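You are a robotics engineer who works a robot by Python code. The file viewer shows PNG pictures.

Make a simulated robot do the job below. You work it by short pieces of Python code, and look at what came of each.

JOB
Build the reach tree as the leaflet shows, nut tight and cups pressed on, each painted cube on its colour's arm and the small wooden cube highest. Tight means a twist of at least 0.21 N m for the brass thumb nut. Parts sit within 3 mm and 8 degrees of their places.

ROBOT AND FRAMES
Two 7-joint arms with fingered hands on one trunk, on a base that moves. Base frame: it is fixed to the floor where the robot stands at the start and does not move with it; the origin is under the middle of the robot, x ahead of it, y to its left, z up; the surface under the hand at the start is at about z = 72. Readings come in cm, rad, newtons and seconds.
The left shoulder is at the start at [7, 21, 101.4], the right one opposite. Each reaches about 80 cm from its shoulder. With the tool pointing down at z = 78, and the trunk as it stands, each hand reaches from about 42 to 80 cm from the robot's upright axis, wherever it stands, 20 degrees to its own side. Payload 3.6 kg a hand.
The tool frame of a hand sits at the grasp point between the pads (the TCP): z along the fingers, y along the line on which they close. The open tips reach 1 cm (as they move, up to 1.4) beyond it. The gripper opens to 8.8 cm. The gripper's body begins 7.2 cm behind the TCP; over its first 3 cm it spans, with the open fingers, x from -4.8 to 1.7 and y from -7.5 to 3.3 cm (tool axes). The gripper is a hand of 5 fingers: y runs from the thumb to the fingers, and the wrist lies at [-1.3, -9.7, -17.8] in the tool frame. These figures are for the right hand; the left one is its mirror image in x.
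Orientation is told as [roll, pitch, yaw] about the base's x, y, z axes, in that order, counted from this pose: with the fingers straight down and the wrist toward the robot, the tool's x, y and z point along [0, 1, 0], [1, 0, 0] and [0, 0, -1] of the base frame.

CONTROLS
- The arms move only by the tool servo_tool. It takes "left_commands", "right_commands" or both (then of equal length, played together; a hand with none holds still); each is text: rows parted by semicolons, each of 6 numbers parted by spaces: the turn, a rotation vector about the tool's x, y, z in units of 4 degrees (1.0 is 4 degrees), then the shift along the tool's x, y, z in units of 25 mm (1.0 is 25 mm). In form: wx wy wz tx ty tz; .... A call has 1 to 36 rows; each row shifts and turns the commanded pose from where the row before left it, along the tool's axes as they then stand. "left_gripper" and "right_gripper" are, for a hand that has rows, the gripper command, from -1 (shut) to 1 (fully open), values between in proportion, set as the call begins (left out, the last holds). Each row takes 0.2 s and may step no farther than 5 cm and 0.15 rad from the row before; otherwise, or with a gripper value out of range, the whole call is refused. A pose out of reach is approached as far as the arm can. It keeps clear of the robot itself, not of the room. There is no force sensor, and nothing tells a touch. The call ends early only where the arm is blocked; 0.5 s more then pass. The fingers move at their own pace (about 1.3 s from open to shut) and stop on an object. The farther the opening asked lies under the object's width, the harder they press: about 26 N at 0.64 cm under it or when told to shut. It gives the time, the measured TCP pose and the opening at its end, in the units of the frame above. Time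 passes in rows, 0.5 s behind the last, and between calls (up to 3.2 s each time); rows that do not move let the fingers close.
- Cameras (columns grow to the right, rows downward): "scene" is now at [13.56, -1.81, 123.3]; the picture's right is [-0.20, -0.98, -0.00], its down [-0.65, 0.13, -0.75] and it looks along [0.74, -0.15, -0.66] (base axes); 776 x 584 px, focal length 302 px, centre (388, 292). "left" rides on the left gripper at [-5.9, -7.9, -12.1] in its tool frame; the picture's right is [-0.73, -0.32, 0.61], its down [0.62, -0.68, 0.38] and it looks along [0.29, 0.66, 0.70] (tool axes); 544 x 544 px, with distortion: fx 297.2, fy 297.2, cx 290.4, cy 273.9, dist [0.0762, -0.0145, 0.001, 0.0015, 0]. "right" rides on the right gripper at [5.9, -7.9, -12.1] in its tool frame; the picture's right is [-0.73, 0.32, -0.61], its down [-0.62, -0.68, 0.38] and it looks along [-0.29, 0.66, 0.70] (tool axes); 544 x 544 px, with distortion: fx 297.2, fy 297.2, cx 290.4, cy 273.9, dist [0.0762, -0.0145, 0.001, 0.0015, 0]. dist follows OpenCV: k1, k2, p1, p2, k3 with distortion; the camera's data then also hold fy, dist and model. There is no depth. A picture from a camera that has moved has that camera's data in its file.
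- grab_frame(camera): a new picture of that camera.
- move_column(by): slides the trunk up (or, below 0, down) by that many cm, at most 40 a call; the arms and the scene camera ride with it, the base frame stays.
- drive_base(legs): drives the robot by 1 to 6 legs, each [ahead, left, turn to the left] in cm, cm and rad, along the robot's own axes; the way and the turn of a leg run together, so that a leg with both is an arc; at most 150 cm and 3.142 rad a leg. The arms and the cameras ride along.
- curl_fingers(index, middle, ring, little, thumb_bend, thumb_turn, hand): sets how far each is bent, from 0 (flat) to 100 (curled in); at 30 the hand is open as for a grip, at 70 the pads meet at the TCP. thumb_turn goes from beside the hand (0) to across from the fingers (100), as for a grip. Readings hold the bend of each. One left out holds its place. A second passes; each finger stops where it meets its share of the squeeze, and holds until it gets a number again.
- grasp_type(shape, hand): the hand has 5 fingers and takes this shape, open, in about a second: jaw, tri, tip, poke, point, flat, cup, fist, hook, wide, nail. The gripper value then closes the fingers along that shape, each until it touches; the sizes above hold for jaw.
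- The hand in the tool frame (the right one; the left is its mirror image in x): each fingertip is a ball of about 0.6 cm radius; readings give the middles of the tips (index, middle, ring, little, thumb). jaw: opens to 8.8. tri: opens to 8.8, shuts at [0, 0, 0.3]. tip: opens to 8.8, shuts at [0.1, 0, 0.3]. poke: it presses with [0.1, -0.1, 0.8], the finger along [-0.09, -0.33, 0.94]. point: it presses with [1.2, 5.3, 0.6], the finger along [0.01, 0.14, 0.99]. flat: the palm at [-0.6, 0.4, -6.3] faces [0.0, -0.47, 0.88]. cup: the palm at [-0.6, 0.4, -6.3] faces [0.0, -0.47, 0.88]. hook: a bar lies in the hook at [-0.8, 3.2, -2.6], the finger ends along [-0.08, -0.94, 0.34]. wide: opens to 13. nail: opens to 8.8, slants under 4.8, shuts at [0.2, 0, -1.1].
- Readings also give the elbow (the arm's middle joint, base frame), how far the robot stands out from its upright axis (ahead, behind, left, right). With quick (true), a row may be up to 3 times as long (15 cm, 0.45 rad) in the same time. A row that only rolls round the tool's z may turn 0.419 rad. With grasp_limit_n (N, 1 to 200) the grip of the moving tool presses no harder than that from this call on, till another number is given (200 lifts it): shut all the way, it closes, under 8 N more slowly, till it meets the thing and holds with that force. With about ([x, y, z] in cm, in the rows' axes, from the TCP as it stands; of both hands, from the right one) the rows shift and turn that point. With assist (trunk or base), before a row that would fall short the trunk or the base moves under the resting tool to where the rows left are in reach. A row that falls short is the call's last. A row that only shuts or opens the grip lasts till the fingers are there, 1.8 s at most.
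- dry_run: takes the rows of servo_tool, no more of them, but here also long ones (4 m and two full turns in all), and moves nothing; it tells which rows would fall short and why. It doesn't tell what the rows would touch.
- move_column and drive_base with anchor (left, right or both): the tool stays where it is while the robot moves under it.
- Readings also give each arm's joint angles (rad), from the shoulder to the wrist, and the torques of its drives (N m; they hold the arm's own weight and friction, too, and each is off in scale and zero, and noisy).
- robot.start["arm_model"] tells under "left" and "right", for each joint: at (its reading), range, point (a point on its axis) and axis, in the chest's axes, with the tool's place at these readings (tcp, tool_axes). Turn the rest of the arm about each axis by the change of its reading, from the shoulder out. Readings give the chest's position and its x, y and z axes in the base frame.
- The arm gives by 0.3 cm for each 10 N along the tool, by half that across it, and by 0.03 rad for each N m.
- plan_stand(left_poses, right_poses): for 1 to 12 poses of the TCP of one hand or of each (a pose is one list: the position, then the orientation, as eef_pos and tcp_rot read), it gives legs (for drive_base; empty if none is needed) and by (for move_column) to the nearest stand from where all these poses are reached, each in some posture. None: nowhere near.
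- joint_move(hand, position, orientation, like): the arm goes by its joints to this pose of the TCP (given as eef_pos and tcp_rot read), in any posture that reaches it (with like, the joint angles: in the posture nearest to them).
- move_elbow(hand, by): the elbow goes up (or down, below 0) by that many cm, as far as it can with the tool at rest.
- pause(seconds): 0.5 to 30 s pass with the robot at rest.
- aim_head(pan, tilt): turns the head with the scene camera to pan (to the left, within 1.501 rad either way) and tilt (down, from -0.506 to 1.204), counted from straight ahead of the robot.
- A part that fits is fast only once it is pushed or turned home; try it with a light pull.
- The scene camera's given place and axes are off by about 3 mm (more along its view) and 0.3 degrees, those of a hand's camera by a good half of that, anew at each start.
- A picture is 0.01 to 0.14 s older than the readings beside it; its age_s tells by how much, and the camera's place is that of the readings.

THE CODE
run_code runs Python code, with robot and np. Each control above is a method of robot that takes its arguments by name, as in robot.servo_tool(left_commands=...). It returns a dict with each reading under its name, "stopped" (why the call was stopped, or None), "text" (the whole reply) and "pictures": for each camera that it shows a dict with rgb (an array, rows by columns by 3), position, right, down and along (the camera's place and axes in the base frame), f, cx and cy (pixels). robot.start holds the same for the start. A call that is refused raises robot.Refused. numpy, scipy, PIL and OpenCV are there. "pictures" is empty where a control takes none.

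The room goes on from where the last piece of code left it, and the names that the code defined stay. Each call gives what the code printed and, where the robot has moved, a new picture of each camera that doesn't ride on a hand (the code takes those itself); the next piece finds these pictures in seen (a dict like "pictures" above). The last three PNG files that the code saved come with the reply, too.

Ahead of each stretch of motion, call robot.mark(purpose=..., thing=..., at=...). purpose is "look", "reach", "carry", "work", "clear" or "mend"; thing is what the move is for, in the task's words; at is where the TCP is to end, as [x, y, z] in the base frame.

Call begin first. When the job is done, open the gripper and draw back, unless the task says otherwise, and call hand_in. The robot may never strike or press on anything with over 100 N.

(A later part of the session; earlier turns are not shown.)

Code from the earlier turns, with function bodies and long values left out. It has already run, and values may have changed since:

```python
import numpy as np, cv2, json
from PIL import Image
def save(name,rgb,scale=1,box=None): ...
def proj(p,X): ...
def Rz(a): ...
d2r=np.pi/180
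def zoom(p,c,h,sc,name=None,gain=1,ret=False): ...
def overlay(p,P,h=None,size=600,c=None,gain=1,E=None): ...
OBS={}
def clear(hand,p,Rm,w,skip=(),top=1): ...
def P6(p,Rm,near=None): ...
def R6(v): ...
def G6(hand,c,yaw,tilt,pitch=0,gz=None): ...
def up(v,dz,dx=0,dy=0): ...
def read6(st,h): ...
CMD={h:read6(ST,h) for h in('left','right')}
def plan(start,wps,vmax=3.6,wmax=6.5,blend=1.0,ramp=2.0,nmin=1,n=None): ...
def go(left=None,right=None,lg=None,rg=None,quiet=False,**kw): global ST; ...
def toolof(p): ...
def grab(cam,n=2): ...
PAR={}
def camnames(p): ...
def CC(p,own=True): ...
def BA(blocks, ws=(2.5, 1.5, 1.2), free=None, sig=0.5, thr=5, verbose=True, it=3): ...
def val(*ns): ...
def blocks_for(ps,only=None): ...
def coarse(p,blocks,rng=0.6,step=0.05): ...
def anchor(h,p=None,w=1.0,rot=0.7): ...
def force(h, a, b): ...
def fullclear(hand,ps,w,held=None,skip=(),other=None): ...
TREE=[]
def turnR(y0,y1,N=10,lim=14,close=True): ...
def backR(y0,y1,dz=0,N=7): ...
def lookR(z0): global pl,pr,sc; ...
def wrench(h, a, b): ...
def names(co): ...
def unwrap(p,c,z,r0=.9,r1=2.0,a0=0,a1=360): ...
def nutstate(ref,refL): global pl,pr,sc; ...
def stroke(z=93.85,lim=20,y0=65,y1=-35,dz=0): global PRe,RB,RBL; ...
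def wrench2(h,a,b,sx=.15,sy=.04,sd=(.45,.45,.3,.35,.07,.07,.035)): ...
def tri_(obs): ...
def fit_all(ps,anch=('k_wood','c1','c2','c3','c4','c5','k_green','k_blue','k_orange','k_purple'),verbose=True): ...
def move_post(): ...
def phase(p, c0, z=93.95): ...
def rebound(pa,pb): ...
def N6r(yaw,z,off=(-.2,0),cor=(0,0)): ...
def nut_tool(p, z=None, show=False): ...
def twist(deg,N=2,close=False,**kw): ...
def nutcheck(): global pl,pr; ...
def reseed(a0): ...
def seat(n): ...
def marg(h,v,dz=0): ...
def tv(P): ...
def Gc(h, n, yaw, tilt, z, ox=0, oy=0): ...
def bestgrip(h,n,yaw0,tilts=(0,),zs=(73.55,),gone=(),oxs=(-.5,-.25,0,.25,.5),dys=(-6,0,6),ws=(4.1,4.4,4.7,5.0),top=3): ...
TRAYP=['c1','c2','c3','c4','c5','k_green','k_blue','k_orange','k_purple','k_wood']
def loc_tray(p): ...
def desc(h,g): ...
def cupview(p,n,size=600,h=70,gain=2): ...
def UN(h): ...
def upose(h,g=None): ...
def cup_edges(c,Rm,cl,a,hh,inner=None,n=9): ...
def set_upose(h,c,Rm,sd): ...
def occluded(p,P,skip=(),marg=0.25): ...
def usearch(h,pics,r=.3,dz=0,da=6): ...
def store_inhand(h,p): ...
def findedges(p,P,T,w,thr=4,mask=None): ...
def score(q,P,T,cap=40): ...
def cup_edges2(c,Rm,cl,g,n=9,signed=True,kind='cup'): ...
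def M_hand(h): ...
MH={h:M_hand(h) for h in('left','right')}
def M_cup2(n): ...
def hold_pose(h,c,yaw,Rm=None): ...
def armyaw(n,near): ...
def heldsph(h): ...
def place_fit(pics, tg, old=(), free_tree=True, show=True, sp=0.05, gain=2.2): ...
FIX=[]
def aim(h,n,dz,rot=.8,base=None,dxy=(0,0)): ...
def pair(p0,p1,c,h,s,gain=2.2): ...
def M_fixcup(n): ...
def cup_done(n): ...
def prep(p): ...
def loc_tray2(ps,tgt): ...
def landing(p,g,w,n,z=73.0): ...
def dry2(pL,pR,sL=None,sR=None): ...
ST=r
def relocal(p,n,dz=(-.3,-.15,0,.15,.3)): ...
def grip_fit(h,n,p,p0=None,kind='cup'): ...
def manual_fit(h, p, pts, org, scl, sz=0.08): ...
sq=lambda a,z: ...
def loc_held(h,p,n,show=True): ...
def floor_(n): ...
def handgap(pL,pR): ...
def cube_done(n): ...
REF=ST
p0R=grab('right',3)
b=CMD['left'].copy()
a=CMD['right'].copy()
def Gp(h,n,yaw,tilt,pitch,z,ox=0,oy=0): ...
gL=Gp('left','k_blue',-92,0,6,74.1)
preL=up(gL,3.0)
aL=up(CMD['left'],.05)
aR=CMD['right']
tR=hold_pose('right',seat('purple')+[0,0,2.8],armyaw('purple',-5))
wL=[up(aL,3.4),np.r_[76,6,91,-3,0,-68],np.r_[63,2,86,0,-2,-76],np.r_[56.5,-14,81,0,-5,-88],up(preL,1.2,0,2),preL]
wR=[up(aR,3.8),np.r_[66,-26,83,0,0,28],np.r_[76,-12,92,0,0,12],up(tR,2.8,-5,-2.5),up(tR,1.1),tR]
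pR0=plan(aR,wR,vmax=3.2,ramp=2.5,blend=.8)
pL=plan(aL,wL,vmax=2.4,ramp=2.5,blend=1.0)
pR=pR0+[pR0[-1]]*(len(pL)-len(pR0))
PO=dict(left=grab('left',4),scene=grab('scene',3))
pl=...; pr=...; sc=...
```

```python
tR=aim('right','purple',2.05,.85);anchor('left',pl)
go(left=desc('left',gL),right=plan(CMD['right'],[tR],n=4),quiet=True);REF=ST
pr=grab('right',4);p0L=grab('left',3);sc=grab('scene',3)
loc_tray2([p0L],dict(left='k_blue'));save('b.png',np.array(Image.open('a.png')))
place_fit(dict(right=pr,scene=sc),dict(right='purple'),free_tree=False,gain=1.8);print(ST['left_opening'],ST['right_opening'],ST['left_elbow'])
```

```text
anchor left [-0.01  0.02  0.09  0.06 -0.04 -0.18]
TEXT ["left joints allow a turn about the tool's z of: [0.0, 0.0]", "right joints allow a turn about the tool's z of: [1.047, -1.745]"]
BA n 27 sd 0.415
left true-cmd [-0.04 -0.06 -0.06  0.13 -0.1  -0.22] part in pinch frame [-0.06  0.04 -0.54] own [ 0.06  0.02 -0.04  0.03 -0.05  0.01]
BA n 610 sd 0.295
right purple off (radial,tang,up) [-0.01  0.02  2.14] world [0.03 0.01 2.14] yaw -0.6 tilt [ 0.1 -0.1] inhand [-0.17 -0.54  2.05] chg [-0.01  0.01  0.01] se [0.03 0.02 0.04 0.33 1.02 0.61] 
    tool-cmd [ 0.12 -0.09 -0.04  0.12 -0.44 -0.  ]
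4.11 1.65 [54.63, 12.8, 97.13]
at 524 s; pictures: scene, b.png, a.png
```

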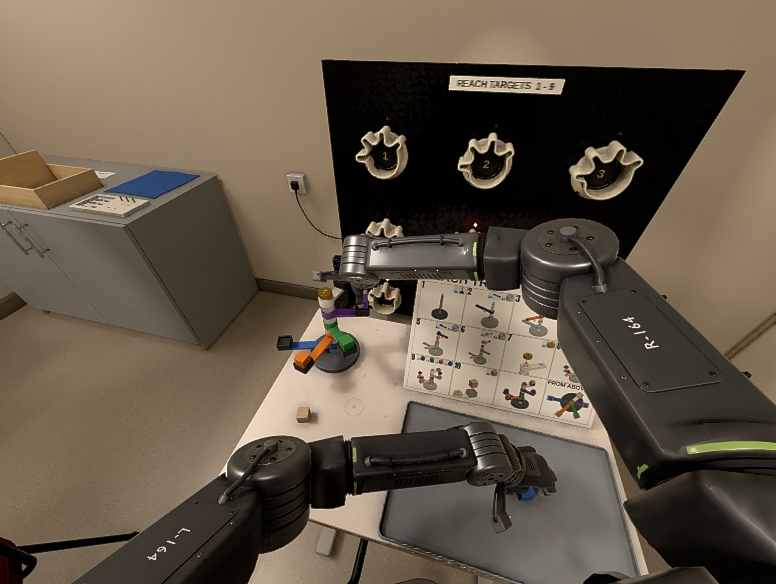

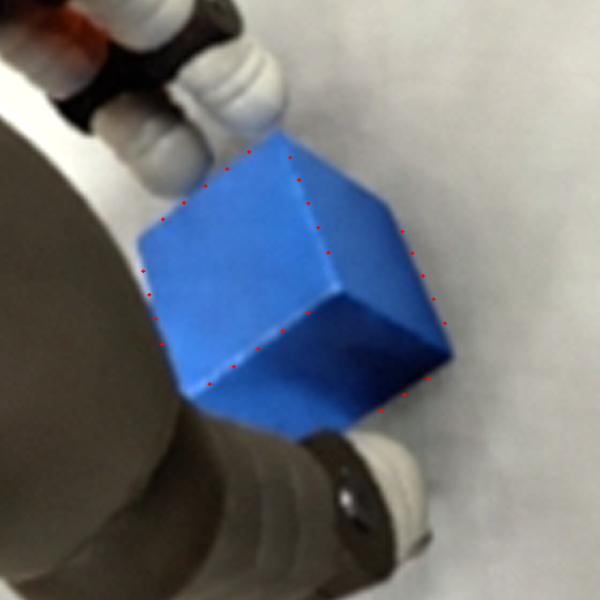

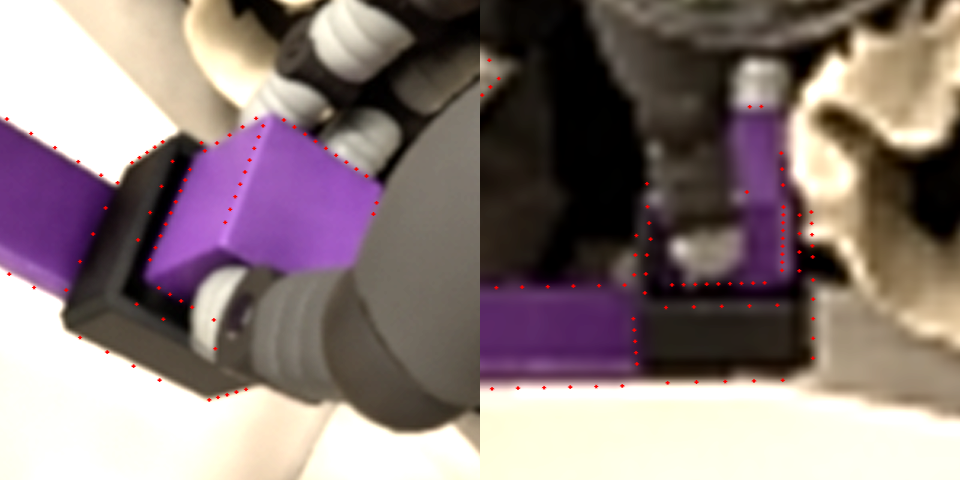

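```python
b=CMD['right'].copy();a=CMD['left'].copy()
go(left=[a]*6,right=[up(b,-.32),up(b,-.66),up(b,-.9),up(b,-1.0)],lg=0,quiet=True)
print(force('right',REF,ST),ST['left_opening'],ST['left_fingertips'],ST['right_opening'])
pr=grab('right',4);pl=grab('left',4);sc=grab('scene',3)
save('b.png',grip_fit('left','k_blue',pl,p0L,'cube'))
place_fit(dict(right=pr,scene=sc),dict(right='purple'),free_tree=False,gain=1.8)
```

```text
TEXT ["left joints allow a turn about the tool's z of: [0.0, 0.0]", "right joints allow a turn about the tool's z of: [1.047, -1.745]"]
[-0.9  0.3  5. ] 1.87 [[-0.77, 1.45, 0.42], [0.67, 1.48, 0.44], [2.1, -0.62, -5.03], [2.99, -0.61, -5.56], [0.01, -1.92, 0.18]] 1.72
left search [ 0.    0.18  0.   -2.  ]
BA n 45 sd 0.198
 in tool [ 0.05 -0.39  1.91] pose [ 55.56 -27.17  72.37  -0.9   -0.59 -94.18] hand [ 55.5  -27.35  74.31   0.15  -6.09 -92.22]
BA n 535 sd 0.278
right purple off (radial,tang,up) [-0.    0.02  1.37] world [ 0.02 -0.    1.37] yaw -0.6 tilt [-0.4  0.1] inhand [-0.21 -0.52  2.05] chg [-0.04  0.02  0.  ] se [0.04 0.03 0.04 0.57 1.25 0.69] 
    tool-cmd [ 0.1  -0.07  0.19  0.13 -0.43 -0.05]
at 526 s; pictures: scene, b.png, a.png
```

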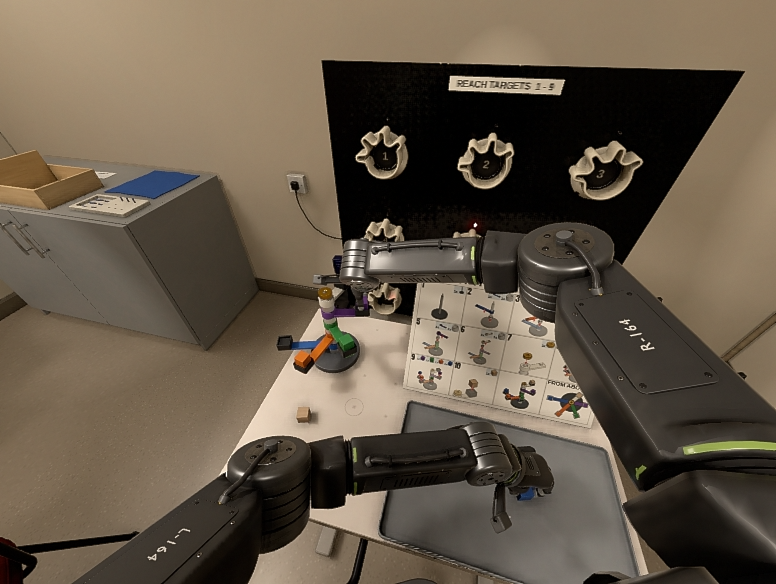

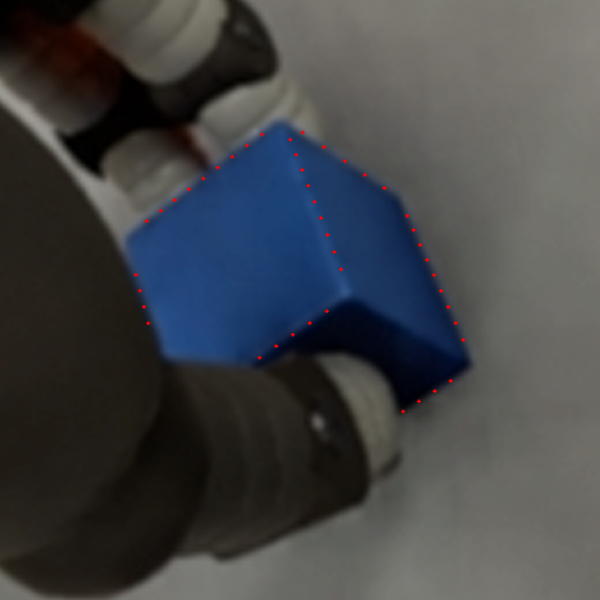

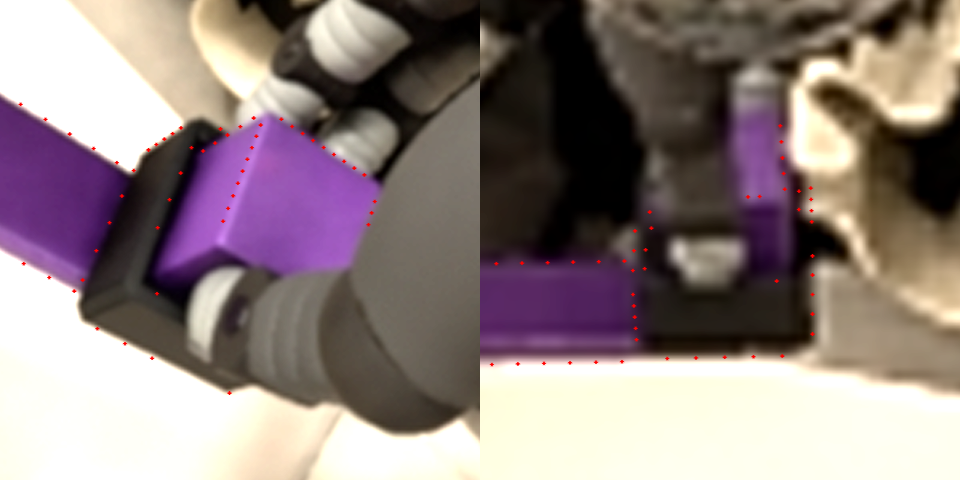

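```python
robot.mark(purpose='clear',thing='purple cube',at=up(CMD['right'],3)[:3].tolist())
b=up(CMD['right'],.2);PB=pr
go(right=[b]*4,rg=4.1,quiet=True);print(ST['right_opening'],force('right',REF,ST))
pr=grab('right',4);sc=grab('scene',3)
place_fit(dict(right=pr,scene=sc),dict(right='purple'),free_tree=False,gain=1.8,sp=.3);PO=dict(right=pr,scene=sc)
save('b.png',pair(PB,pr,(258,345),50,6,1.8));cube_done('purple')
for yaw in(85.3,-4.7):
    for tilt in(-12,-6,0,6):
        v=Gp('right','k_wood',yaw,tilt,0,74.0);w=G6('right',seat('white')+[0,0,3.0],53,tilt)
        print(yaw,tilt,marg('right',v),clear('right',v[:3],R6(v),4.1,skip=('k_wood','table')),'white',marg('right',w),marg('right',up(w,3)),clear('right',w[:3],R6(w),4.1,skip=('cup_white','white_bar','white_stud')))
```

```text
TEXT ["right joints allow a turn about the tool's z of: [1.047, -1.745]"]
4.1 [-0.3  0.1  0.2]
BA n 533 sd 0.287
right purple off (radial,tang,up) [0.05 0.13 1.36] world [ 0.13 -0.06  1.36] yaw 0.7 tilt [-1.4 -2.1] inhand [-0.28 -0.44  2.07] chg [-0.08  0.08  0.02] se [0.09 0.07 0.1  0.67 0.95 0.59] 
    tool-cmd [ 0.14 -0.03  0.    0.11 -0.39 -0.05]
85.3 -12 0.61 (3.06, 'cup_orange', 'palm') white 0.58 0.59 (3.75, 'cube_purple', 'thumb')
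85.3 -6 0.59 (2.15, 'cup_orange', 'palm') white 0.54 0.55 (3.75, 'cube_purple', 'thumb')
85.3 0 0.57 (1.25, 'cup_orange', 'palm') white 0.46 0.48 (3.75, 'cube_purple', 'thumb')
85.3 6 0.53 (0.41, 'cup_orange', 'palm') white -1 -1 (3.75, 'cube_purple', 'thumb')
-4.7 -12 0.11 (1.79, 'cup_orange', 'index') white 0.58 0.59 (3.75, 'cube_purple', 'thumb')
-4.7 -6 0.18 (1.67, 'cup_orange', 'index') white 0.54 0.55 (3.75, 'cube_purple', 'thumb')
-4.7 0 0.23 (1.65, 'cup_orange', 'index') white 0.46 0.48 (3.75, 'cube_purple', 'thumb')
-4.7 6 0.29 (1.72, 'cup_orange', 'index') white -1 -1 (3.75, 'cube_purple', 'thumb')
at 527 s; pictures: scene, a.png, b.png
```

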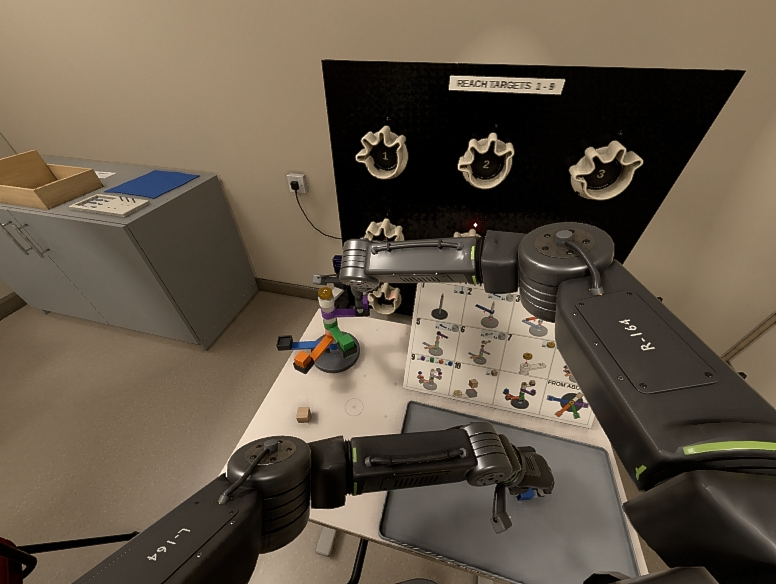

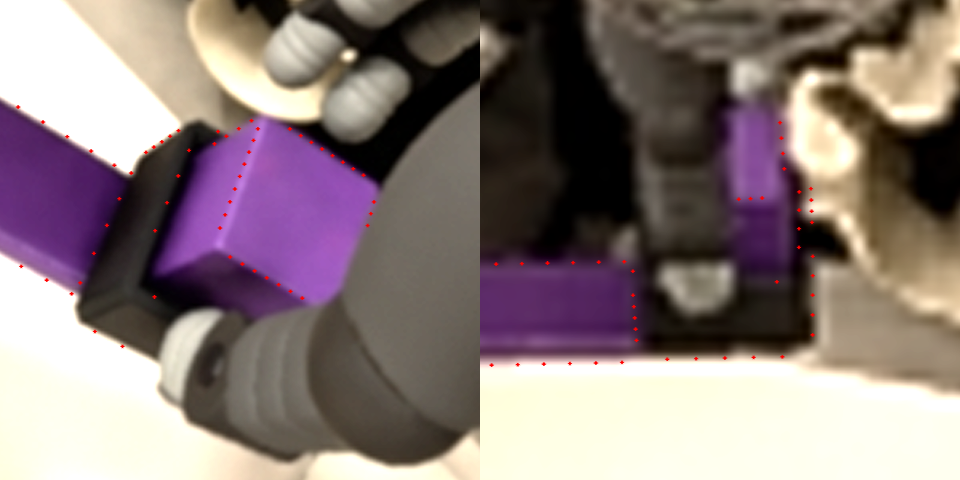

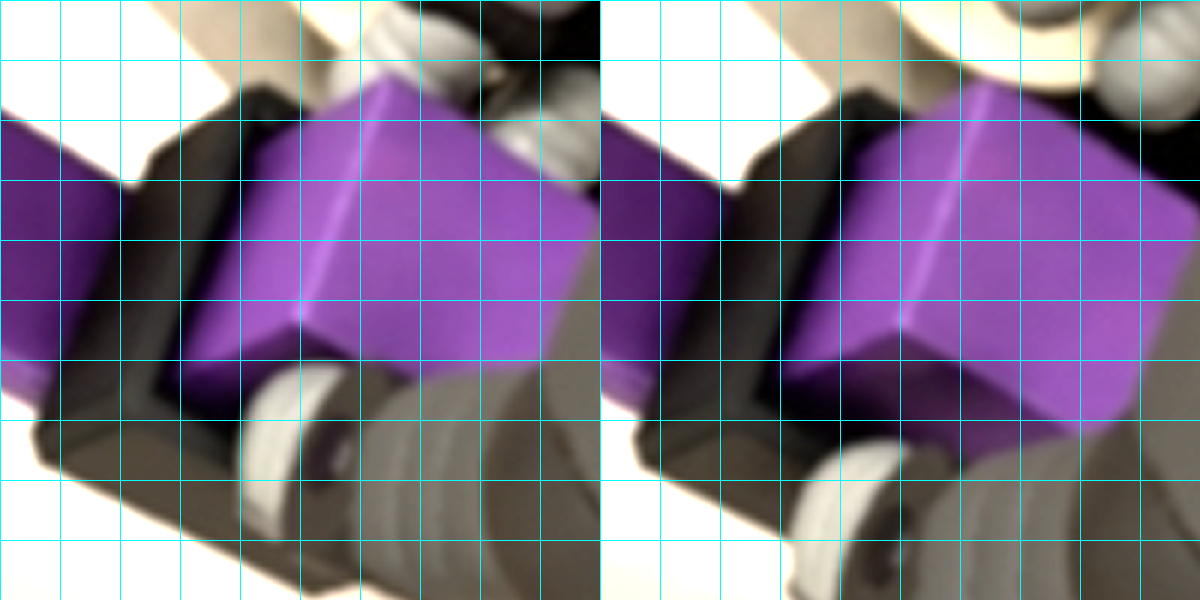

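```python
import inspect
anchor('left',pl)
tL=hold_pose('left',seat('blue')+[0,0,2.8],armyaw('blue',-4));print('tL',tL.round(2),marg('left',tL))
a=CMD['left'].copy()
def mix(a,b,f,pos):
    v=a+(b-a)*f;v[:3]=pos;return v
wL=[up(a,3.6),mix(a,tL,.2,(57,-14,82)),mix(a,tL,.5,(64,6,86)),mix(a,tL,.85,(80,22,89)),up(tL,4.0,-2.5,1.2),tL]
pL=plan(a,wL,vmax=3.8,wmax=6.5,blend=.8)
print(len(pL),[marg('left',v) for v in pL[::2]])
gR=Gp('right','k_wood',85.3,-7,0,74.0);print('gR',gR.round(2),marg('right',gR))
b=CMD['right'].copy();pre=up(gR,3.0)
wR=[up(b,3.4),mix(b,pre,.25,(85,0,95)),mix(b,pre,.55,(78,2,92)),mix(b,pre,.9,(74.5,11,84)),pre]
pR=plan(b,wR,vmax=3.6,wmax=6.5,blend=.8)
print(len(pR),[marg('right',v) for v in pR[::2]])
for dly in (6,10,14):
    pR2=[b]*dly+pR;N=max(len(pL),len(pR2));pl2=pL+[pL[-1]]*(N-len(pL));pr2=pR2+[pR2[-1]]*(N-len(pR2))
    print(dly,N,handgap(pl2,pr2))
print(fullclear('left',pL,2.0,heldsph('left')))
print(fullclear('right',pR,4.1,other=[tL]))
```

```text
anchor left [ 0.01 -0.02 -0.11  0.16 -0.07 -0.21]
tL [94.55 19.76 80.97 -0.47 -5.22 -2.14] 0.75
23 [0.13, 0.27, 0.49, 0.42, 0.28, 0.19, 0.24, 0.35, 0.52, 0.65, 0.7, 0.75]
gR [76.15 14.41 74.3  -7.    0.   85.3 ] 0.6
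19 [0.44, 0.45, 0.46, 0.5, 0.54, 0.58, 0.65, 0.72, 0.7, 0.63]
6 25 [23.2, 21.9, 20.4, 19.4, 18.8, 18.3, 18.1, 18.2, 17.7, 16.9, 14.3, 12.5, 11.1, 10.8, 9.9, 10.1, 10.9, 9.4, 5.8, 4.3, 3.4, 3.8, 4.7, 5.3, 5.2]
10 29 [23.2, 21.9, 20.4, 19.4, 18.8, 18.3, 18.0, 18.0, 18.3, 17.2, 16.9, 16.8, 14.9, 13.2, 12.9, 13.1, 12.0, 11.9, 11.4, 8.1, 6.0, 5.3, 4.7, 3.7, 3.3, 3.8, 4.7, 5.3, 5.2]
14 33 [23.2, 21.9, 20.4, 19.4, 18.8, 18.3, 18.0, 18.0, 18.3, 17.2, 16.6, 16.0, 14.5, 13.6, 12.8, 13.4, 14.6, 12.4, 10.8, 11.6, 10.2, 8.3, 7.5, 6.9, 6.1, 5.3, 4.7, 3.7, 3.3, 3.8, 4.7, 5.3, 5.2]
[(0.96, 'table', 'held', 0), (1.05, 'cup_blue', 'held', 22), (2.1, 'blue_stud', 'held', 22), (2.73, 'blue_bar', 'held', 22), (5.39, 'cube_orange', 'held', 18)]
[(0.55, 'cube_purple', 'thumb', 0), (1.19, 'cup_purple', 'nail', 0), (1.8, 'cup_white', 'index', 0), (1.89, 'k_wood', 'nail', 18), (2.63, 'cup_orange', 'curled', 18)]
at 527 s; pictures: none, as the robot has not moved
```

```python
dly=9
pR2=[b]*dly+pR;N=max(len(pL),len(pR2));pl2=pL+[pL[-1]]*(N-len(pL));pr2=pR2+[pR2[-1]]*(N-len(pR2))
print(N,handgap(pl2,pr2))
print(dry2(pl2,pr2))
for v,w in zip(pl2,pr2):print(v.round(1),w.round(1))
```

```text
28 [23.2, 21.9, 20.4, 19.4, 18.8, 18.3, 18.0, 18.0, 18.3, 17.5, 17.8, 16.0, 13.9, 12.5, 12.9, 12.3, 11.9, 12.3, 10.0, 6.7, 5.1, 4.6, 3.7, 3.3, 3.8, 4.7, 5.3, 5.2]
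every row is in reach
[ 55.6 -27.1  75.1   0.1  -6.  -91.8] [93.1 -0.5 90.8  2.1 -0.5 -9.6]
[ 55.7 -26.1  77.2   0.1  -6.  -90.5] [93.1 -0.5 90.8  2.1 -0.5 -9.6]
[ 56.  -23.4  79.    0.1  -6.  -86.9] [93.1 -0.5 90.8  2.1 -0.5 -9.6]
[ 56.4 -19.9  80.2   0.   -6.  -82.2] [93.1 -0.5 90.8  2.1 -0.5 -9.6]
[ 56.8 -16.3  81.2   0.   -5.9 -77.3] [93.1 -0.5 90.8  2.1 -0.5 -9.6]
[ 57.6 -12.8  82.2  -0.   -5.9 -72.5] [93.1 -0.5 90.8  2.1 -0.5 -9.6]
[ 58.7  -9.2  82.9  -0.   -5.8 -67.7] [93.1 -0.5 90.8  2.1 -0.5 -9.6]
[ 59.9  -5.7  83.7  -0.1  -5.8 -63. ] [93.1 -0.5 90.8  2.1 -0.5 -9.6]
[ 61.1  -2.2  84.4  -0.1  -5.7 -58.2] [93.1 -0.5 90.8  2.1 -0.5 -9.6]
[ 62.4   1.3  85.1  -0.1  -5.7 -53.5] [93.  -0.5 91.5  2.1 -0.5 -9.3]
[ 63.9   4.7  85.7  -0.2  -5.6 -48.6] [92.4 -0.5 93.2  1.9 -0.4 -7.5]
[ 65.9   7.7  86.3  -0.2  -5.6 -43.6] [90.9 -0.4 94.3  1.5 -0.4 -3.1]
[ 68.4  10.4  86.8  -0.2  -5.6 -38.4] [88.8 -0.3 94.6  0.9 -0.4  2.9]
[ 71.1  13.1  87.3  -0.3  -5.5 -33.2] [86.8 -0.1 94.8  0.3 -0.4  9. ]
[ 73.7  15.7  87.8  -0.3  -5.5 -27.9] [84.9  0.2 94.7 -0.3 -0.3 15.2]
[ 76.4  18.4  88.3  -0.3  -5.4 -22.7] [83.2  0.5 94.2 -0.9 -0.3 21.4]
[ 79.2  20.5  88.5  -0.4  -5.4 -17.7] [81.7  1.  93.6 -1.5 -0.3 27.7]
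[ 82.4  21.5  88.1  -0.4  -5.3 -13.2] [80.2  1.4 92.9 -2.1 -0.2 33.9]
[85.9 21.5 87.  -0.4 -5.3 -9.1] [78.8  2.  92.1 -2.7 -0.2 40.1]
[89.4 21.1 85.7 -0.5 -5.2 -5.3] [77.7  3.1 91.  -3.3 -0.2 46.3]
[92.3 20.6 83.7 -0.5 -5.2 -2.9] [77.   4.7 89.6 -3.8 -0.2 52.4]
[94.  20.  81.7 -0.5 -5.2 -2.3] [76.3  6.4 88.1 -4.4 -0.1 58.6]
[94.6 19.8 81.  -0.5 -5.2 -2.1] [75.7  8.  86.6 -5.  -0.1 64.8]
[94.6 19.8 81.  -0.5 -5.2 -2.1] [75.1  9.7 85.  -5.6 -0.1 70.9]
[94.6 19.8 81.  -0.5 -5.2 -2.1] [75.  11.3 83.  -6.1 -0.  76.3]
[94.6 19.8 81.  -0.5 -5.2 -2.1] [75.4 12.9 80.3 -6.6 -0.  81. ]
[94.6 19.8 81.  -0.5 -5.2 -2.1] [76.  14.  78.  -6.9 -0.  84.2]
[94.6 19.8 81.  -0.5 -5.2 -2.1] [76.1 14.4 77.3 -7.   0.  85.3]
at 527 s; pictures: scene
```

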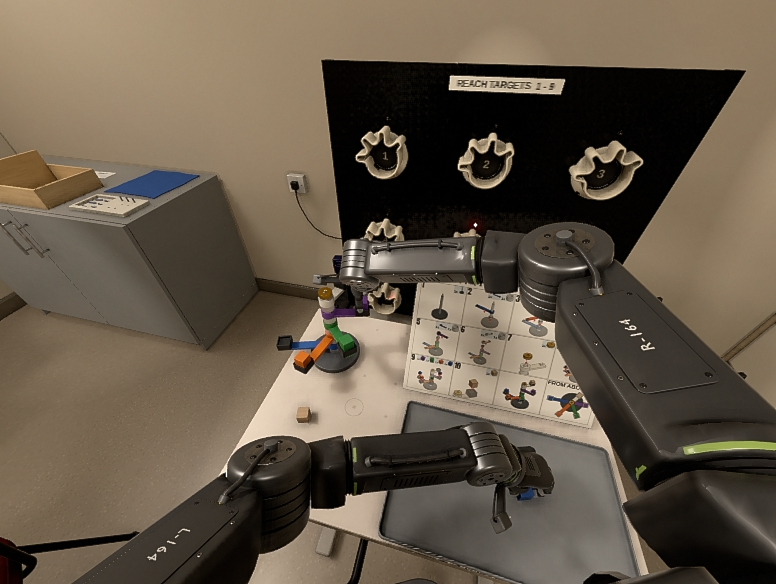

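```python
pR=[up(b,.9),up(b,2.6)]+plan(up(b,2.6),[up(b,3.9,-1.2)]+wR[1:],vmax=3.6,wmax=6.5,blend=.8,ramp=1.5)
dly=8
pR2=[b]*dly+pR;N=max(len(pL),len(pR2));pl2=pL+[pL[-1]]*(N-len(pL));pr2=pR2+[pR2[-1]]*(N-len(pR2))
hg=handgap(pl2,pr2);fc=fullclear('right',pR,4.1,other=[tL]);d_=dry2(pl2,pr2);print(N,min(hg),fc,d_)
if min(hg)>2.5 and 'every row is in reach' in d_ and fc[0][0]>.4:
    robot.mark(purpose='carry',thing='blue cube to the blue arm\'s cup (right hand goes on to the wooden cube)',at=[float(x) for x in tL[:3]])
    go(left=pl2,right=pr2)
    pl=grab('left');pr=grab('right');sc=grab('scene')
    save('a.png',np.hstack([pl['rgb'],pr['rgb']]))
```

```text
28 3.3 [(0.47, 'cube_purple', 'thumb', 0), (1.35, 'cup_purple', 'nail', 0), (1.8, 'cup_white', 'index', 0), (1.89, 'k_wood', 'nail', 19), (2.63, 'cup_orange', 'curled', 19)] every row is in reach
TEXT ["left joints allow a turn about the tool's z of: [1.047, -1.222]", "right joints allow a turn about the tool's z of: [0.0, 0.0]"]
left at [94.54 20.01 80.71 -0.52 -5.04 -1.95] err [-0.01  0.25 -0.26 -0.04  0.17  0.19] open 1.85 
   q [0.942, 0.415, -1.068, 1.159, 0.541, -0.895, 0.675] elbow [57.02, 34.87, 100.93]
right at [75.89 14.3  77.3  -7.39  0.06 85.2 ] err [-0.26 -0.11  0.   -0.39  0.06 -0.1 ] open 4.15 
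   q [1.424, 0.141, -2.096, 1.403, 1.375, -0.358, -0.038] elbow [66.44, -18.83, 110.85]
stopped None t 534.2 chest [28.2, 1.52, 116.9]
at 534 s; pictures: scene, a.png
```

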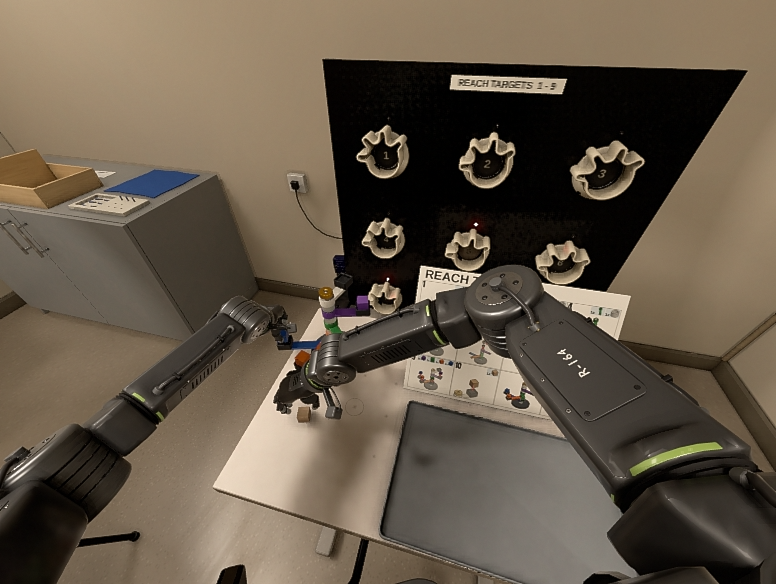

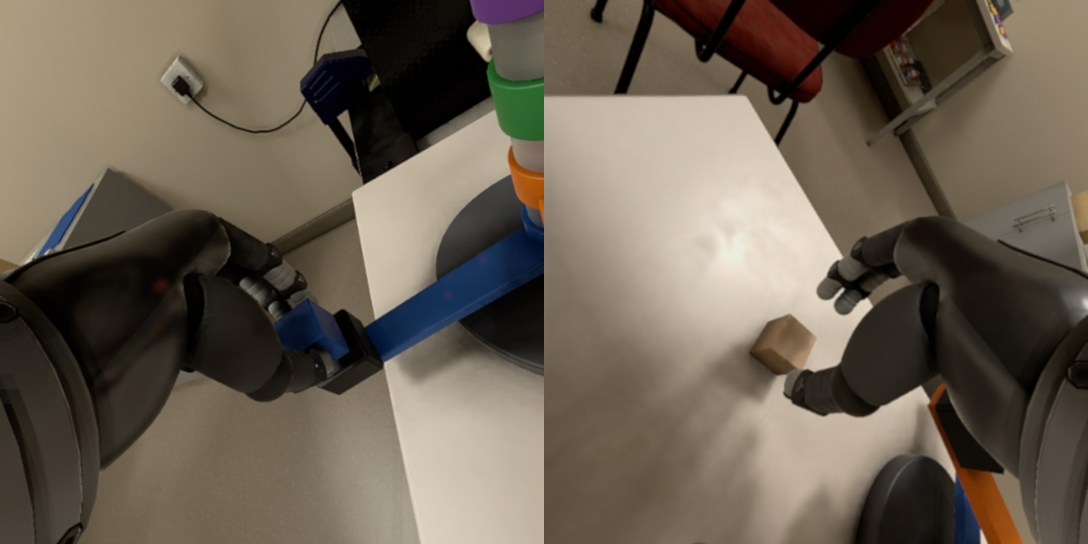

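```python
place_fit(dict(left=pl,scene=sc),{'left':'blue'},list(PO.values()),sp=.07)
print(seat('blue').round(2),val('blueA'),val('px','py'))
```

```text
BA n 868 sd 0.281
left blue off (radial,tang,up) [0.03 0.06 2.65] world [-0.06  0.04  2.65] yaw 1.2 tilt [ 0.8 -0.6] inhand [ 0.03 -0.44  1.82] chg [-0.01 -0.05 -0.09] se [0.04 0.02 0.04 0.3  0.48 0.5 ] 
    tool-cmd [-0.03  0.01 -0.23 -0.    0.14  0.25]
[94.3  19.76 76.23] [85.76949073] [93.38872802  7.26961342]
at 534 s; pictures: a.png
```

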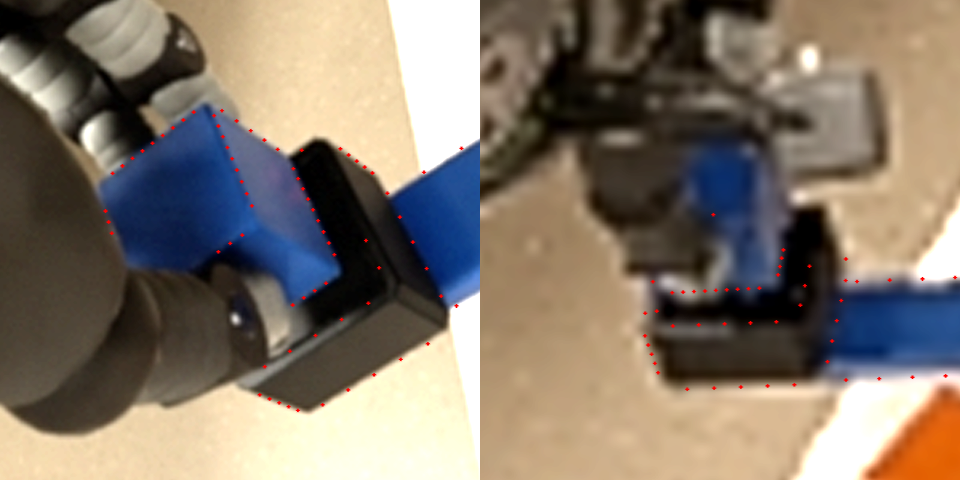

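```python
print(OBS['k_wood'],val('k_woodx','k_woody','k_wooda'),val('zt','zf'))
print([k for k in PAR if 'wood' in k or k.startswith('k')][:30])
print(TRAYP,FIX)
try:
    loc_tray2([pr],{'right':'k_wood'})
except Exception as e:
    import traceback;traceback.print_exc()
```

```text
('b', array([76.18402251, 14.40496009, 73.35      ]), array([[ 0.99663558,  0.08196045,  0.        ],
       [-0.08196045,  0.99663558,  0.        ],
       [ 0.        ,  0.        ,  1.        ]]), array([1.25, 1.25, 1.25])) [76.18402251 14.40496009 -4.70126115] [72.10980366 72.36157462]
['ka', 'k_greenx', 'k_greeny', 'k_greena', 'k_bluex', 'k_bluey', 'k_bluea', 'k_orangex', 'k_orangey', 'k_orangea', 'k_purplex', 'k_purpley', 'k_purplea', 'k_woodx', 'k_woody', 'k_wooda']
['c1', 'c2', 'c3', 'c4', 'c5', 'k_green', 'k_blue', 'k_orange', 'k_purple', 'k_wood'] ['Fblue', 'Fpurple', 'Forange', 'Fwhite', 'Fgreen']
BA n 24 sd 0.322
right true-cmd [-0.24  0.02  0.09 -0.39 -0.05 -0.12] part in pinch frame [-0.   -0.24 -3.59] own [ 0.04 -0.16 -0.01 -0.1  -0.02 -0.01]
at 534 s; pictures: a.png
```

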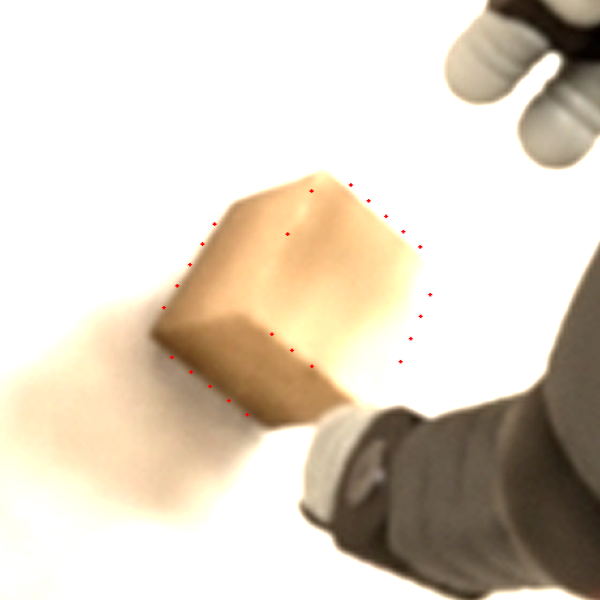

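```python
import cv2
from PIL import Image
im=pr['rgb'][300:390,195:285]
big=cv2.resize(im,None,fx=10,fy=10,interpolation=cv2.INTER_CUBIC).astype(float)
big=np.clip((big-30)*1.35,0,255).astype(np.uint8)
for k in range(0,90,10):
    cv2.putText(big,str(195+k),(k*10+5,14),0,.45,(255,0,0),1);cv2.putText(big,str(300+k),(0,k*10+9),0,.45,(255,0,0),1)
    cv2.line(big,(k*10+5,0),(k*10+5,8),(255,0,0));cv2.line(big,(0,k*10+5),(8,k*10+5),(255,0,0))
save('a.png',big)
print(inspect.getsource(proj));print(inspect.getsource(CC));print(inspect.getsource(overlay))
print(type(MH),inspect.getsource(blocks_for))
```

```text
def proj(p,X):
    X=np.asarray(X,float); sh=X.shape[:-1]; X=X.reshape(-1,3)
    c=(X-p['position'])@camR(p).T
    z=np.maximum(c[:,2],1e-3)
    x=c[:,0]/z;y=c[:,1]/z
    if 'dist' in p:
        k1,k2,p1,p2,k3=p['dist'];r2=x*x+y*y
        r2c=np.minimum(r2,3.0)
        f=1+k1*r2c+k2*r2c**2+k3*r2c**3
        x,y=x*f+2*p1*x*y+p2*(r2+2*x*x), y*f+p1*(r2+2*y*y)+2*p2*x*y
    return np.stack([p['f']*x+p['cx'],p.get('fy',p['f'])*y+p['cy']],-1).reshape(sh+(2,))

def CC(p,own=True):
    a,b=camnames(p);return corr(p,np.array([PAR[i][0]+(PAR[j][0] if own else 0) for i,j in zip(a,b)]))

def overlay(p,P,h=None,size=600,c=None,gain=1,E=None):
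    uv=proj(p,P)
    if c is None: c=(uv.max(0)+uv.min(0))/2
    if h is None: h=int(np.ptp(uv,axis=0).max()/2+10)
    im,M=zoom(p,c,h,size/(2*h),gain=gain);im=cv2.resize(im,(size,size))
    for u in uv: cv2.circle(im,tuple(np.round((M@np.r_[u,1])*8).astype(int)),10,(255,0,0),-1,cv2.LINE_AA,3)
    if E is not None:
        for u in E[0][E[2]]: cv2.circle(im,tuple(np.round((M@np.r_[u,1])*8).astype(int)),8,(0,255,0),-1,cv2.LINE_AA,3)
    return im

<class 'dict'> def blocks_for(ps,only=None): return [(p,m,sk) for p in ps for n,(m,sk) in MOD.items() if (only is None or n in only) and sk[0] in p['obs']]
at 534 s; pictures: a.png
```

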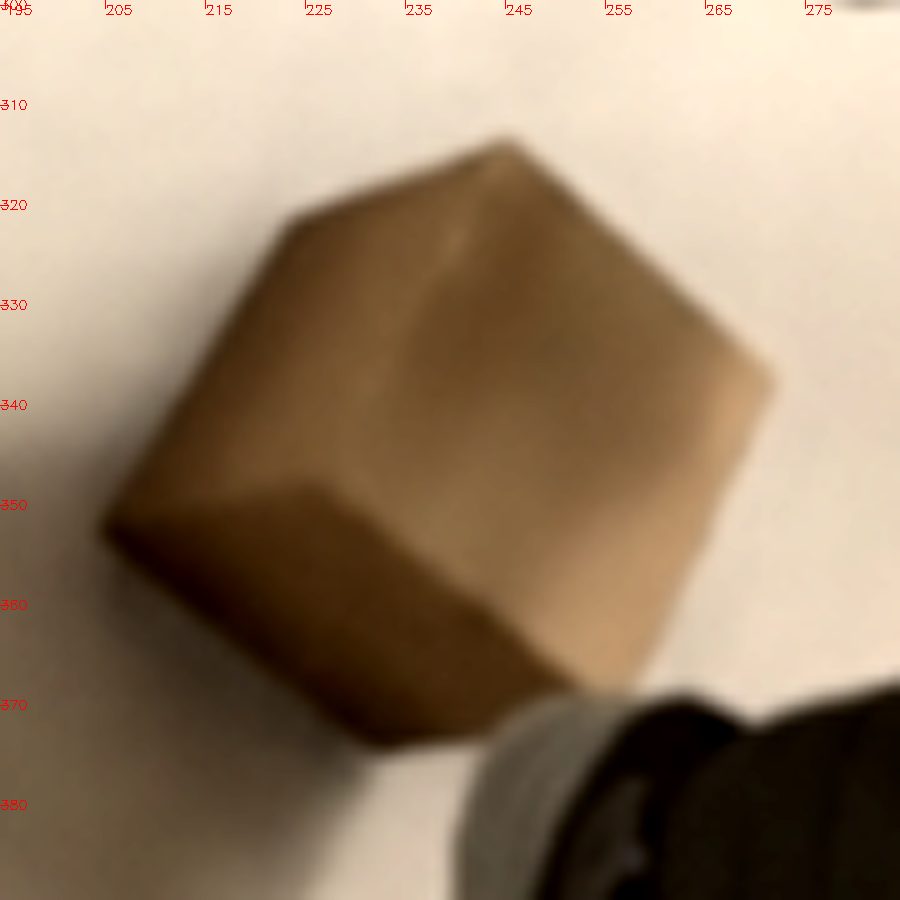

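```python
from scipy.optimize import least_squares
uvw=np.array([(245.2,312.8),(272.5,337.5),(225.5,347.3),(223.5,321),(204.2,352.5),(231.5,375.3)])
cs_=np.array([(-1,1,1),(1,1,1),(-1,-1,1),(-1,1,0),(-1,-1,0),(1,-1,0)],float)
def wpts(x,cs=cs_):return np.r_[x[:2],val('zt')[0]]+(cs*[x[3]/2,x[3]/2,x[3]])@Rz(x[2]*d2r).T
cam_=CC(pr,False)
s_=least_squares(lambda x:(proj(cam_,wpts(x))-uvw).ravel(),[76.2,14.4,-4.7,2.4]);print(s_.x.round(2),s_.fun.round(1))
allc=np.array([(a_,b_,c_) for a_ in(-1,1) for b_ in(-1,1) for c_ in(0,1)],float)
save('a.png',np.hstack([overlay(cam_,wpts(s_.x,allc),size=600),overlay(CC(sc),wpts(s_.x,allc),size=600,h=16)]))
print(val('ka'),P6(*toolof(cam_),near=85).round(2))
```

```text
[76.2  14.2  -5.81  2.39] [ 0.4  0.3 -0.5 -0.1  0.5 -0.4 -0.1  0.  -0.8  0.2  0.5  0. ]
[2.43420907] [75.91 14.17 77.4  -7.45  0.14 85.27]
at 534 s; pictures: a.png
```

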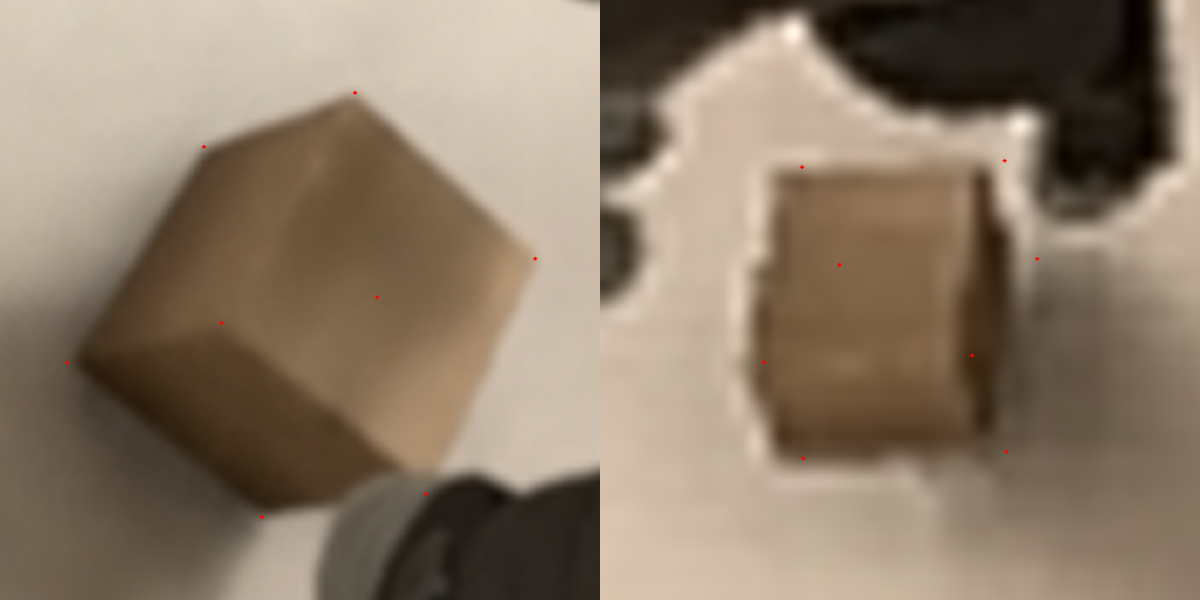

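```python
PAR['k_woodx'][0]=76.2;PAR['k_woody'][0]=14.36;PAR['k_wooda'][0]=-5.4
OBS['k_wood']=('b',np.array([76.2,14.36,73.32]),Rz(-5.4*d2r),np.array([1.22]*3))
t1=aim('left','blue',2.05);print('left step',(t1-CMD['left']).round(2))
m=read6(ST,'right');print(m.round(2))
anchor('right')
g=CMD['right'].copy();g[0]=m[0]+0.26;g[1]=m[1]+0.04;g[2]=74.2;g[3]=-7;g[4]=0;g[5]=84.7
dR=desc('right',g);dL=plan(CMD['left'],[t1],n=4)
print(g.round(2),fullclear('right',dR,4.1))
robot.mark(purpose='carry',thing='blue cube into the blue arm\'s cup (right hand reaches the wooden cube)',at=[float(x) for x in t1[:3]])
go(left=dL,right=dR)
pl=grab('left');p0=grab('right');sc=grab('scene')
place_fit(dict(left=pl,scene=sc),{'left':'blue'},list(PO.values()),sp=.07,free_tree=False)
save('b.png',np.hstack([overlay(CC(p0,False),wpts([76.2,14.2,-5.8,2.39],allc),size=600,h=70),p0['rgb'][:,:][:544].copy() if 0 else cv2.resize(p0['rgb'],(600,600))]))
print(P6(*toolof(CC(p0,False)),near=85).round(2))
```

```text
left step [ 0.07 -0.02 -0.61 -0.68  0.47 -0.88]
[75.89 14.3  77.3  -7.39  0.06 85.2 ]
anchor right [-0.26 -0.11  0.   -0.39  0.06 -0.1 ]
[76.15 14.34 74.2  -7.    0.   84.7 ] [(0.79, 'k_wood', 'index', 3), (0.8, 'table', 'nail', 5), (2.25, 'cup_orange', 'palm', 5), (2.77, 'cube_orange', 'palm', 3), (3.12, 'orange_bar', 'curled', 3)]
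TEXT ["left joints allow a turn about the tool's z of: [1.047, -1.222]", "right joints allow a turn about the tool's z of: [0.0, 0.0]"]
left at [94.44 19.87 80.36 -0.97 -4.76 -2.92] err [-0.19  0.13 -0.    0.18 -0.01  0.09] open 1.83 
   q [0.939, 0.412, -1.07, 1.138, 0.567, -0.869, 0.642] elbow [57.08, 34.41, 100.86]
right at [76.41 14.29 74.15 -6.93  0.17 84.68] err [ 0.26 -0.05 -0.05  0.07  0.17 -0.02] open 4.15 
   q [1.306, 0.131, -2.039, 1.292, 1.398, -0.37, -0.164] elbow [65.65, -18.51, 107.71]
stopped None t 535.8 chest [28.19, 1.58, 116.88]
BA n 905 sd 0.285
left blue off (radial,tang,up) [-0.06  0.03  2.24] world [-0.04 -0.06  2.24] yaw 0.3 tilt [ 0.6 -0.6] inhand [ 0.03 -0.43  1.81] chg [-0.    0.01 -0.01] se [0.03 0.02 0.04 0.3  0.44 0.5 ] 
    tool-cmd [-0.09 -0.05 -0.06  0.14 -0.11  0.12]
[76.16 14.33 74.27 -6.99  0.21 84.85]
at 536 s; pictures: scene, a.png, b.png
```

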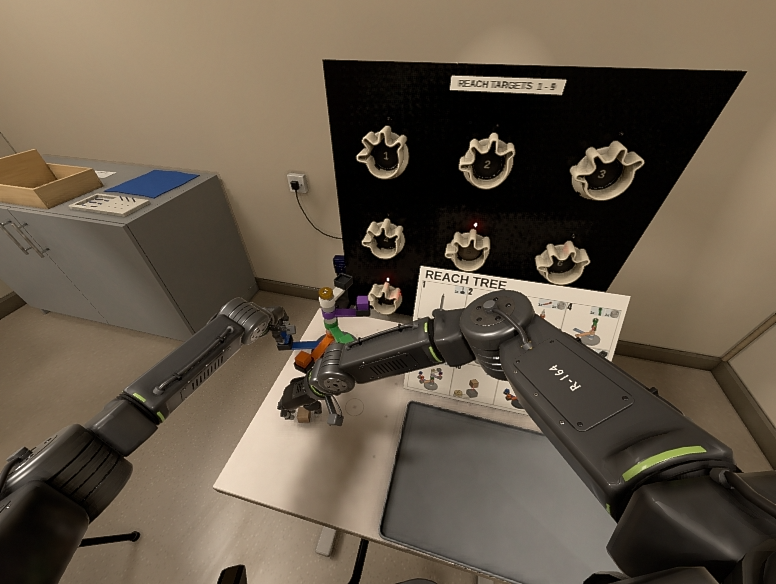

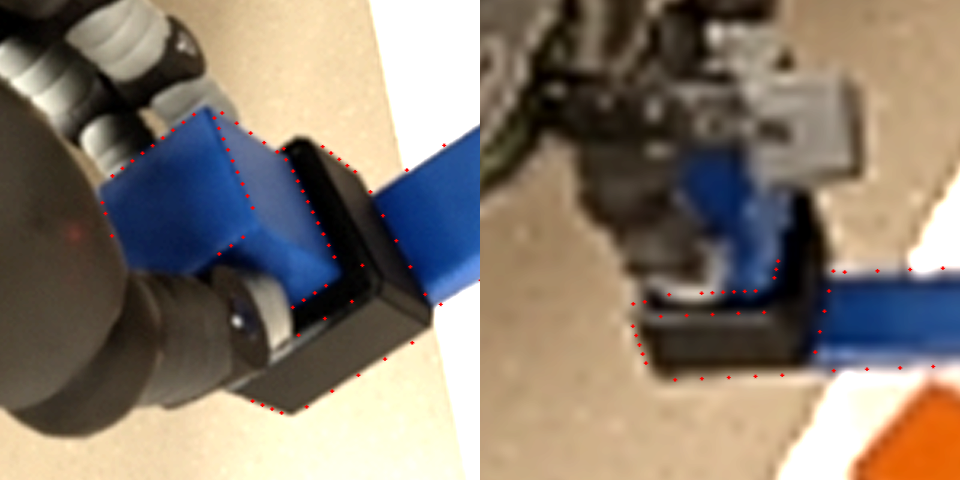

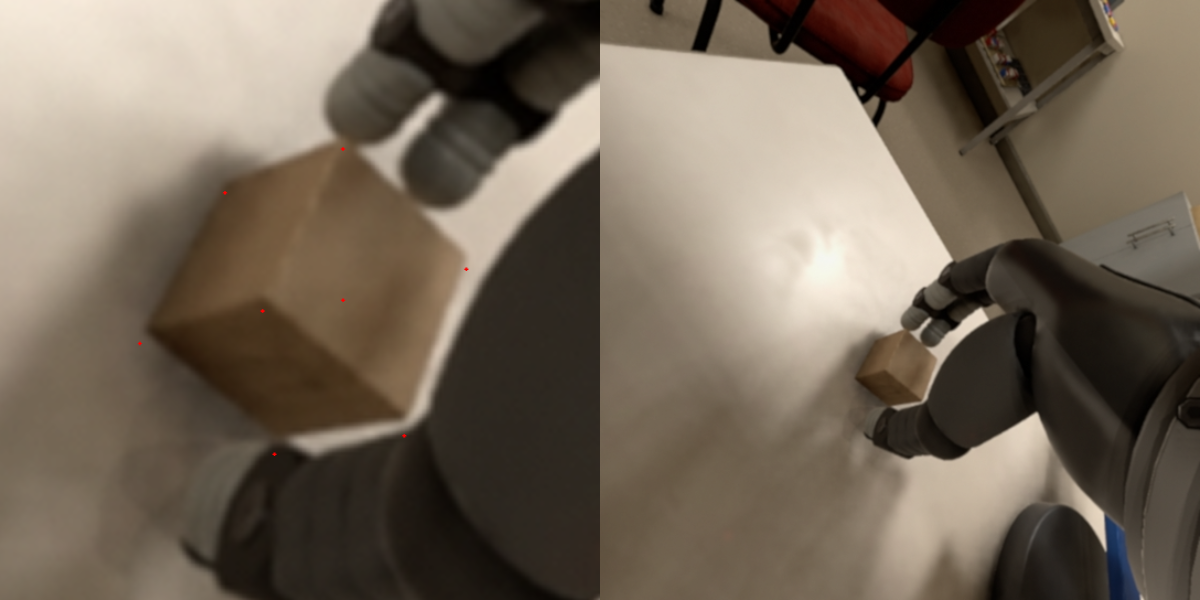

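```python
ref=ST
t2=up(CMD['left'],-1.0,0.04,0.05)
robot.mark(purpose='carry',thing='blue cube into the blue arm\'s cup (right hand grips the wooden cube)',at=[float(x) for x in t2[:3]])
go(left=plan(CMD['left'],[t2],n=4)+[t2]*2,right=[CMD['right']]*6,rg=0,grasp_limit_n=9)
print('F',force('left',ref,ST))
pl=grab('left');pr=grab('right');sc=grab('scene')
place_fit(dict(left=pl,scene=sc),{'left':'blue'},list(PO.values()),sp=.07,free_tree=False)
save('b.png',grip_fit('right','k_wood',pr,p0,'cube'))
```

```text
TEXT ["left joints allow a turn about the tool's z of: [0.873, -1.222]", "right joints allow a turn about the tool's z of: [0.0, 0.0]"]
left at [94.52 20.   79.42 -0.97 -4.76 -2.92] err [-0.15  0.21  0.06  0.18 -0.01  0.09] open 1.87 
   q [0.932, 0.401, -1.07, 1.108, 0.562, -0.846, 0.637] elbow [56.88, 34.17, 100.76]
right at [76.39 14.31 74.15 -6.93  0.17 84.68] err [ 0.24 -0.03 -0.05  0.07  0.17 -0.02] open 1.96 
   q [1.306, 0.129, -2.039, 1.29, 1.4, -0.37, -0.166] elbow [65.65, -18.51, 107.71]
stopped None t 537.5 chest [28.15, 1.58, 116.88]
F [-0.   0.5  2.2]
BA n 855 sd 0.298
left blue off (radial,tang,up) [ 0.   -0.    1.37] world [0.   0.   1.37] yaw 0.9 tilt [ 0.9 -0.4] inhand [ 0.04 -0.41  1.82] chg [0.01 0.02 0.01] se [0.06 0.03 0.05 0.54 0.61 0.59] 
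    tool-cmd [-0.11 -0.05  0.09  0.12 -0.06  0.18]
right search [-0.12 -0.3   0.   -4.  ]
BA n 39 sd 0.228
 in tool [ 0.32 -0.36  2.06] pose [76.13 14.1  72.1   0.11 -0.8  83.25] hand [76.23 14.46 74.18 -6.96  0.11 84.7 ]
at 538 s; pictures: scene, a.png, b.png
```

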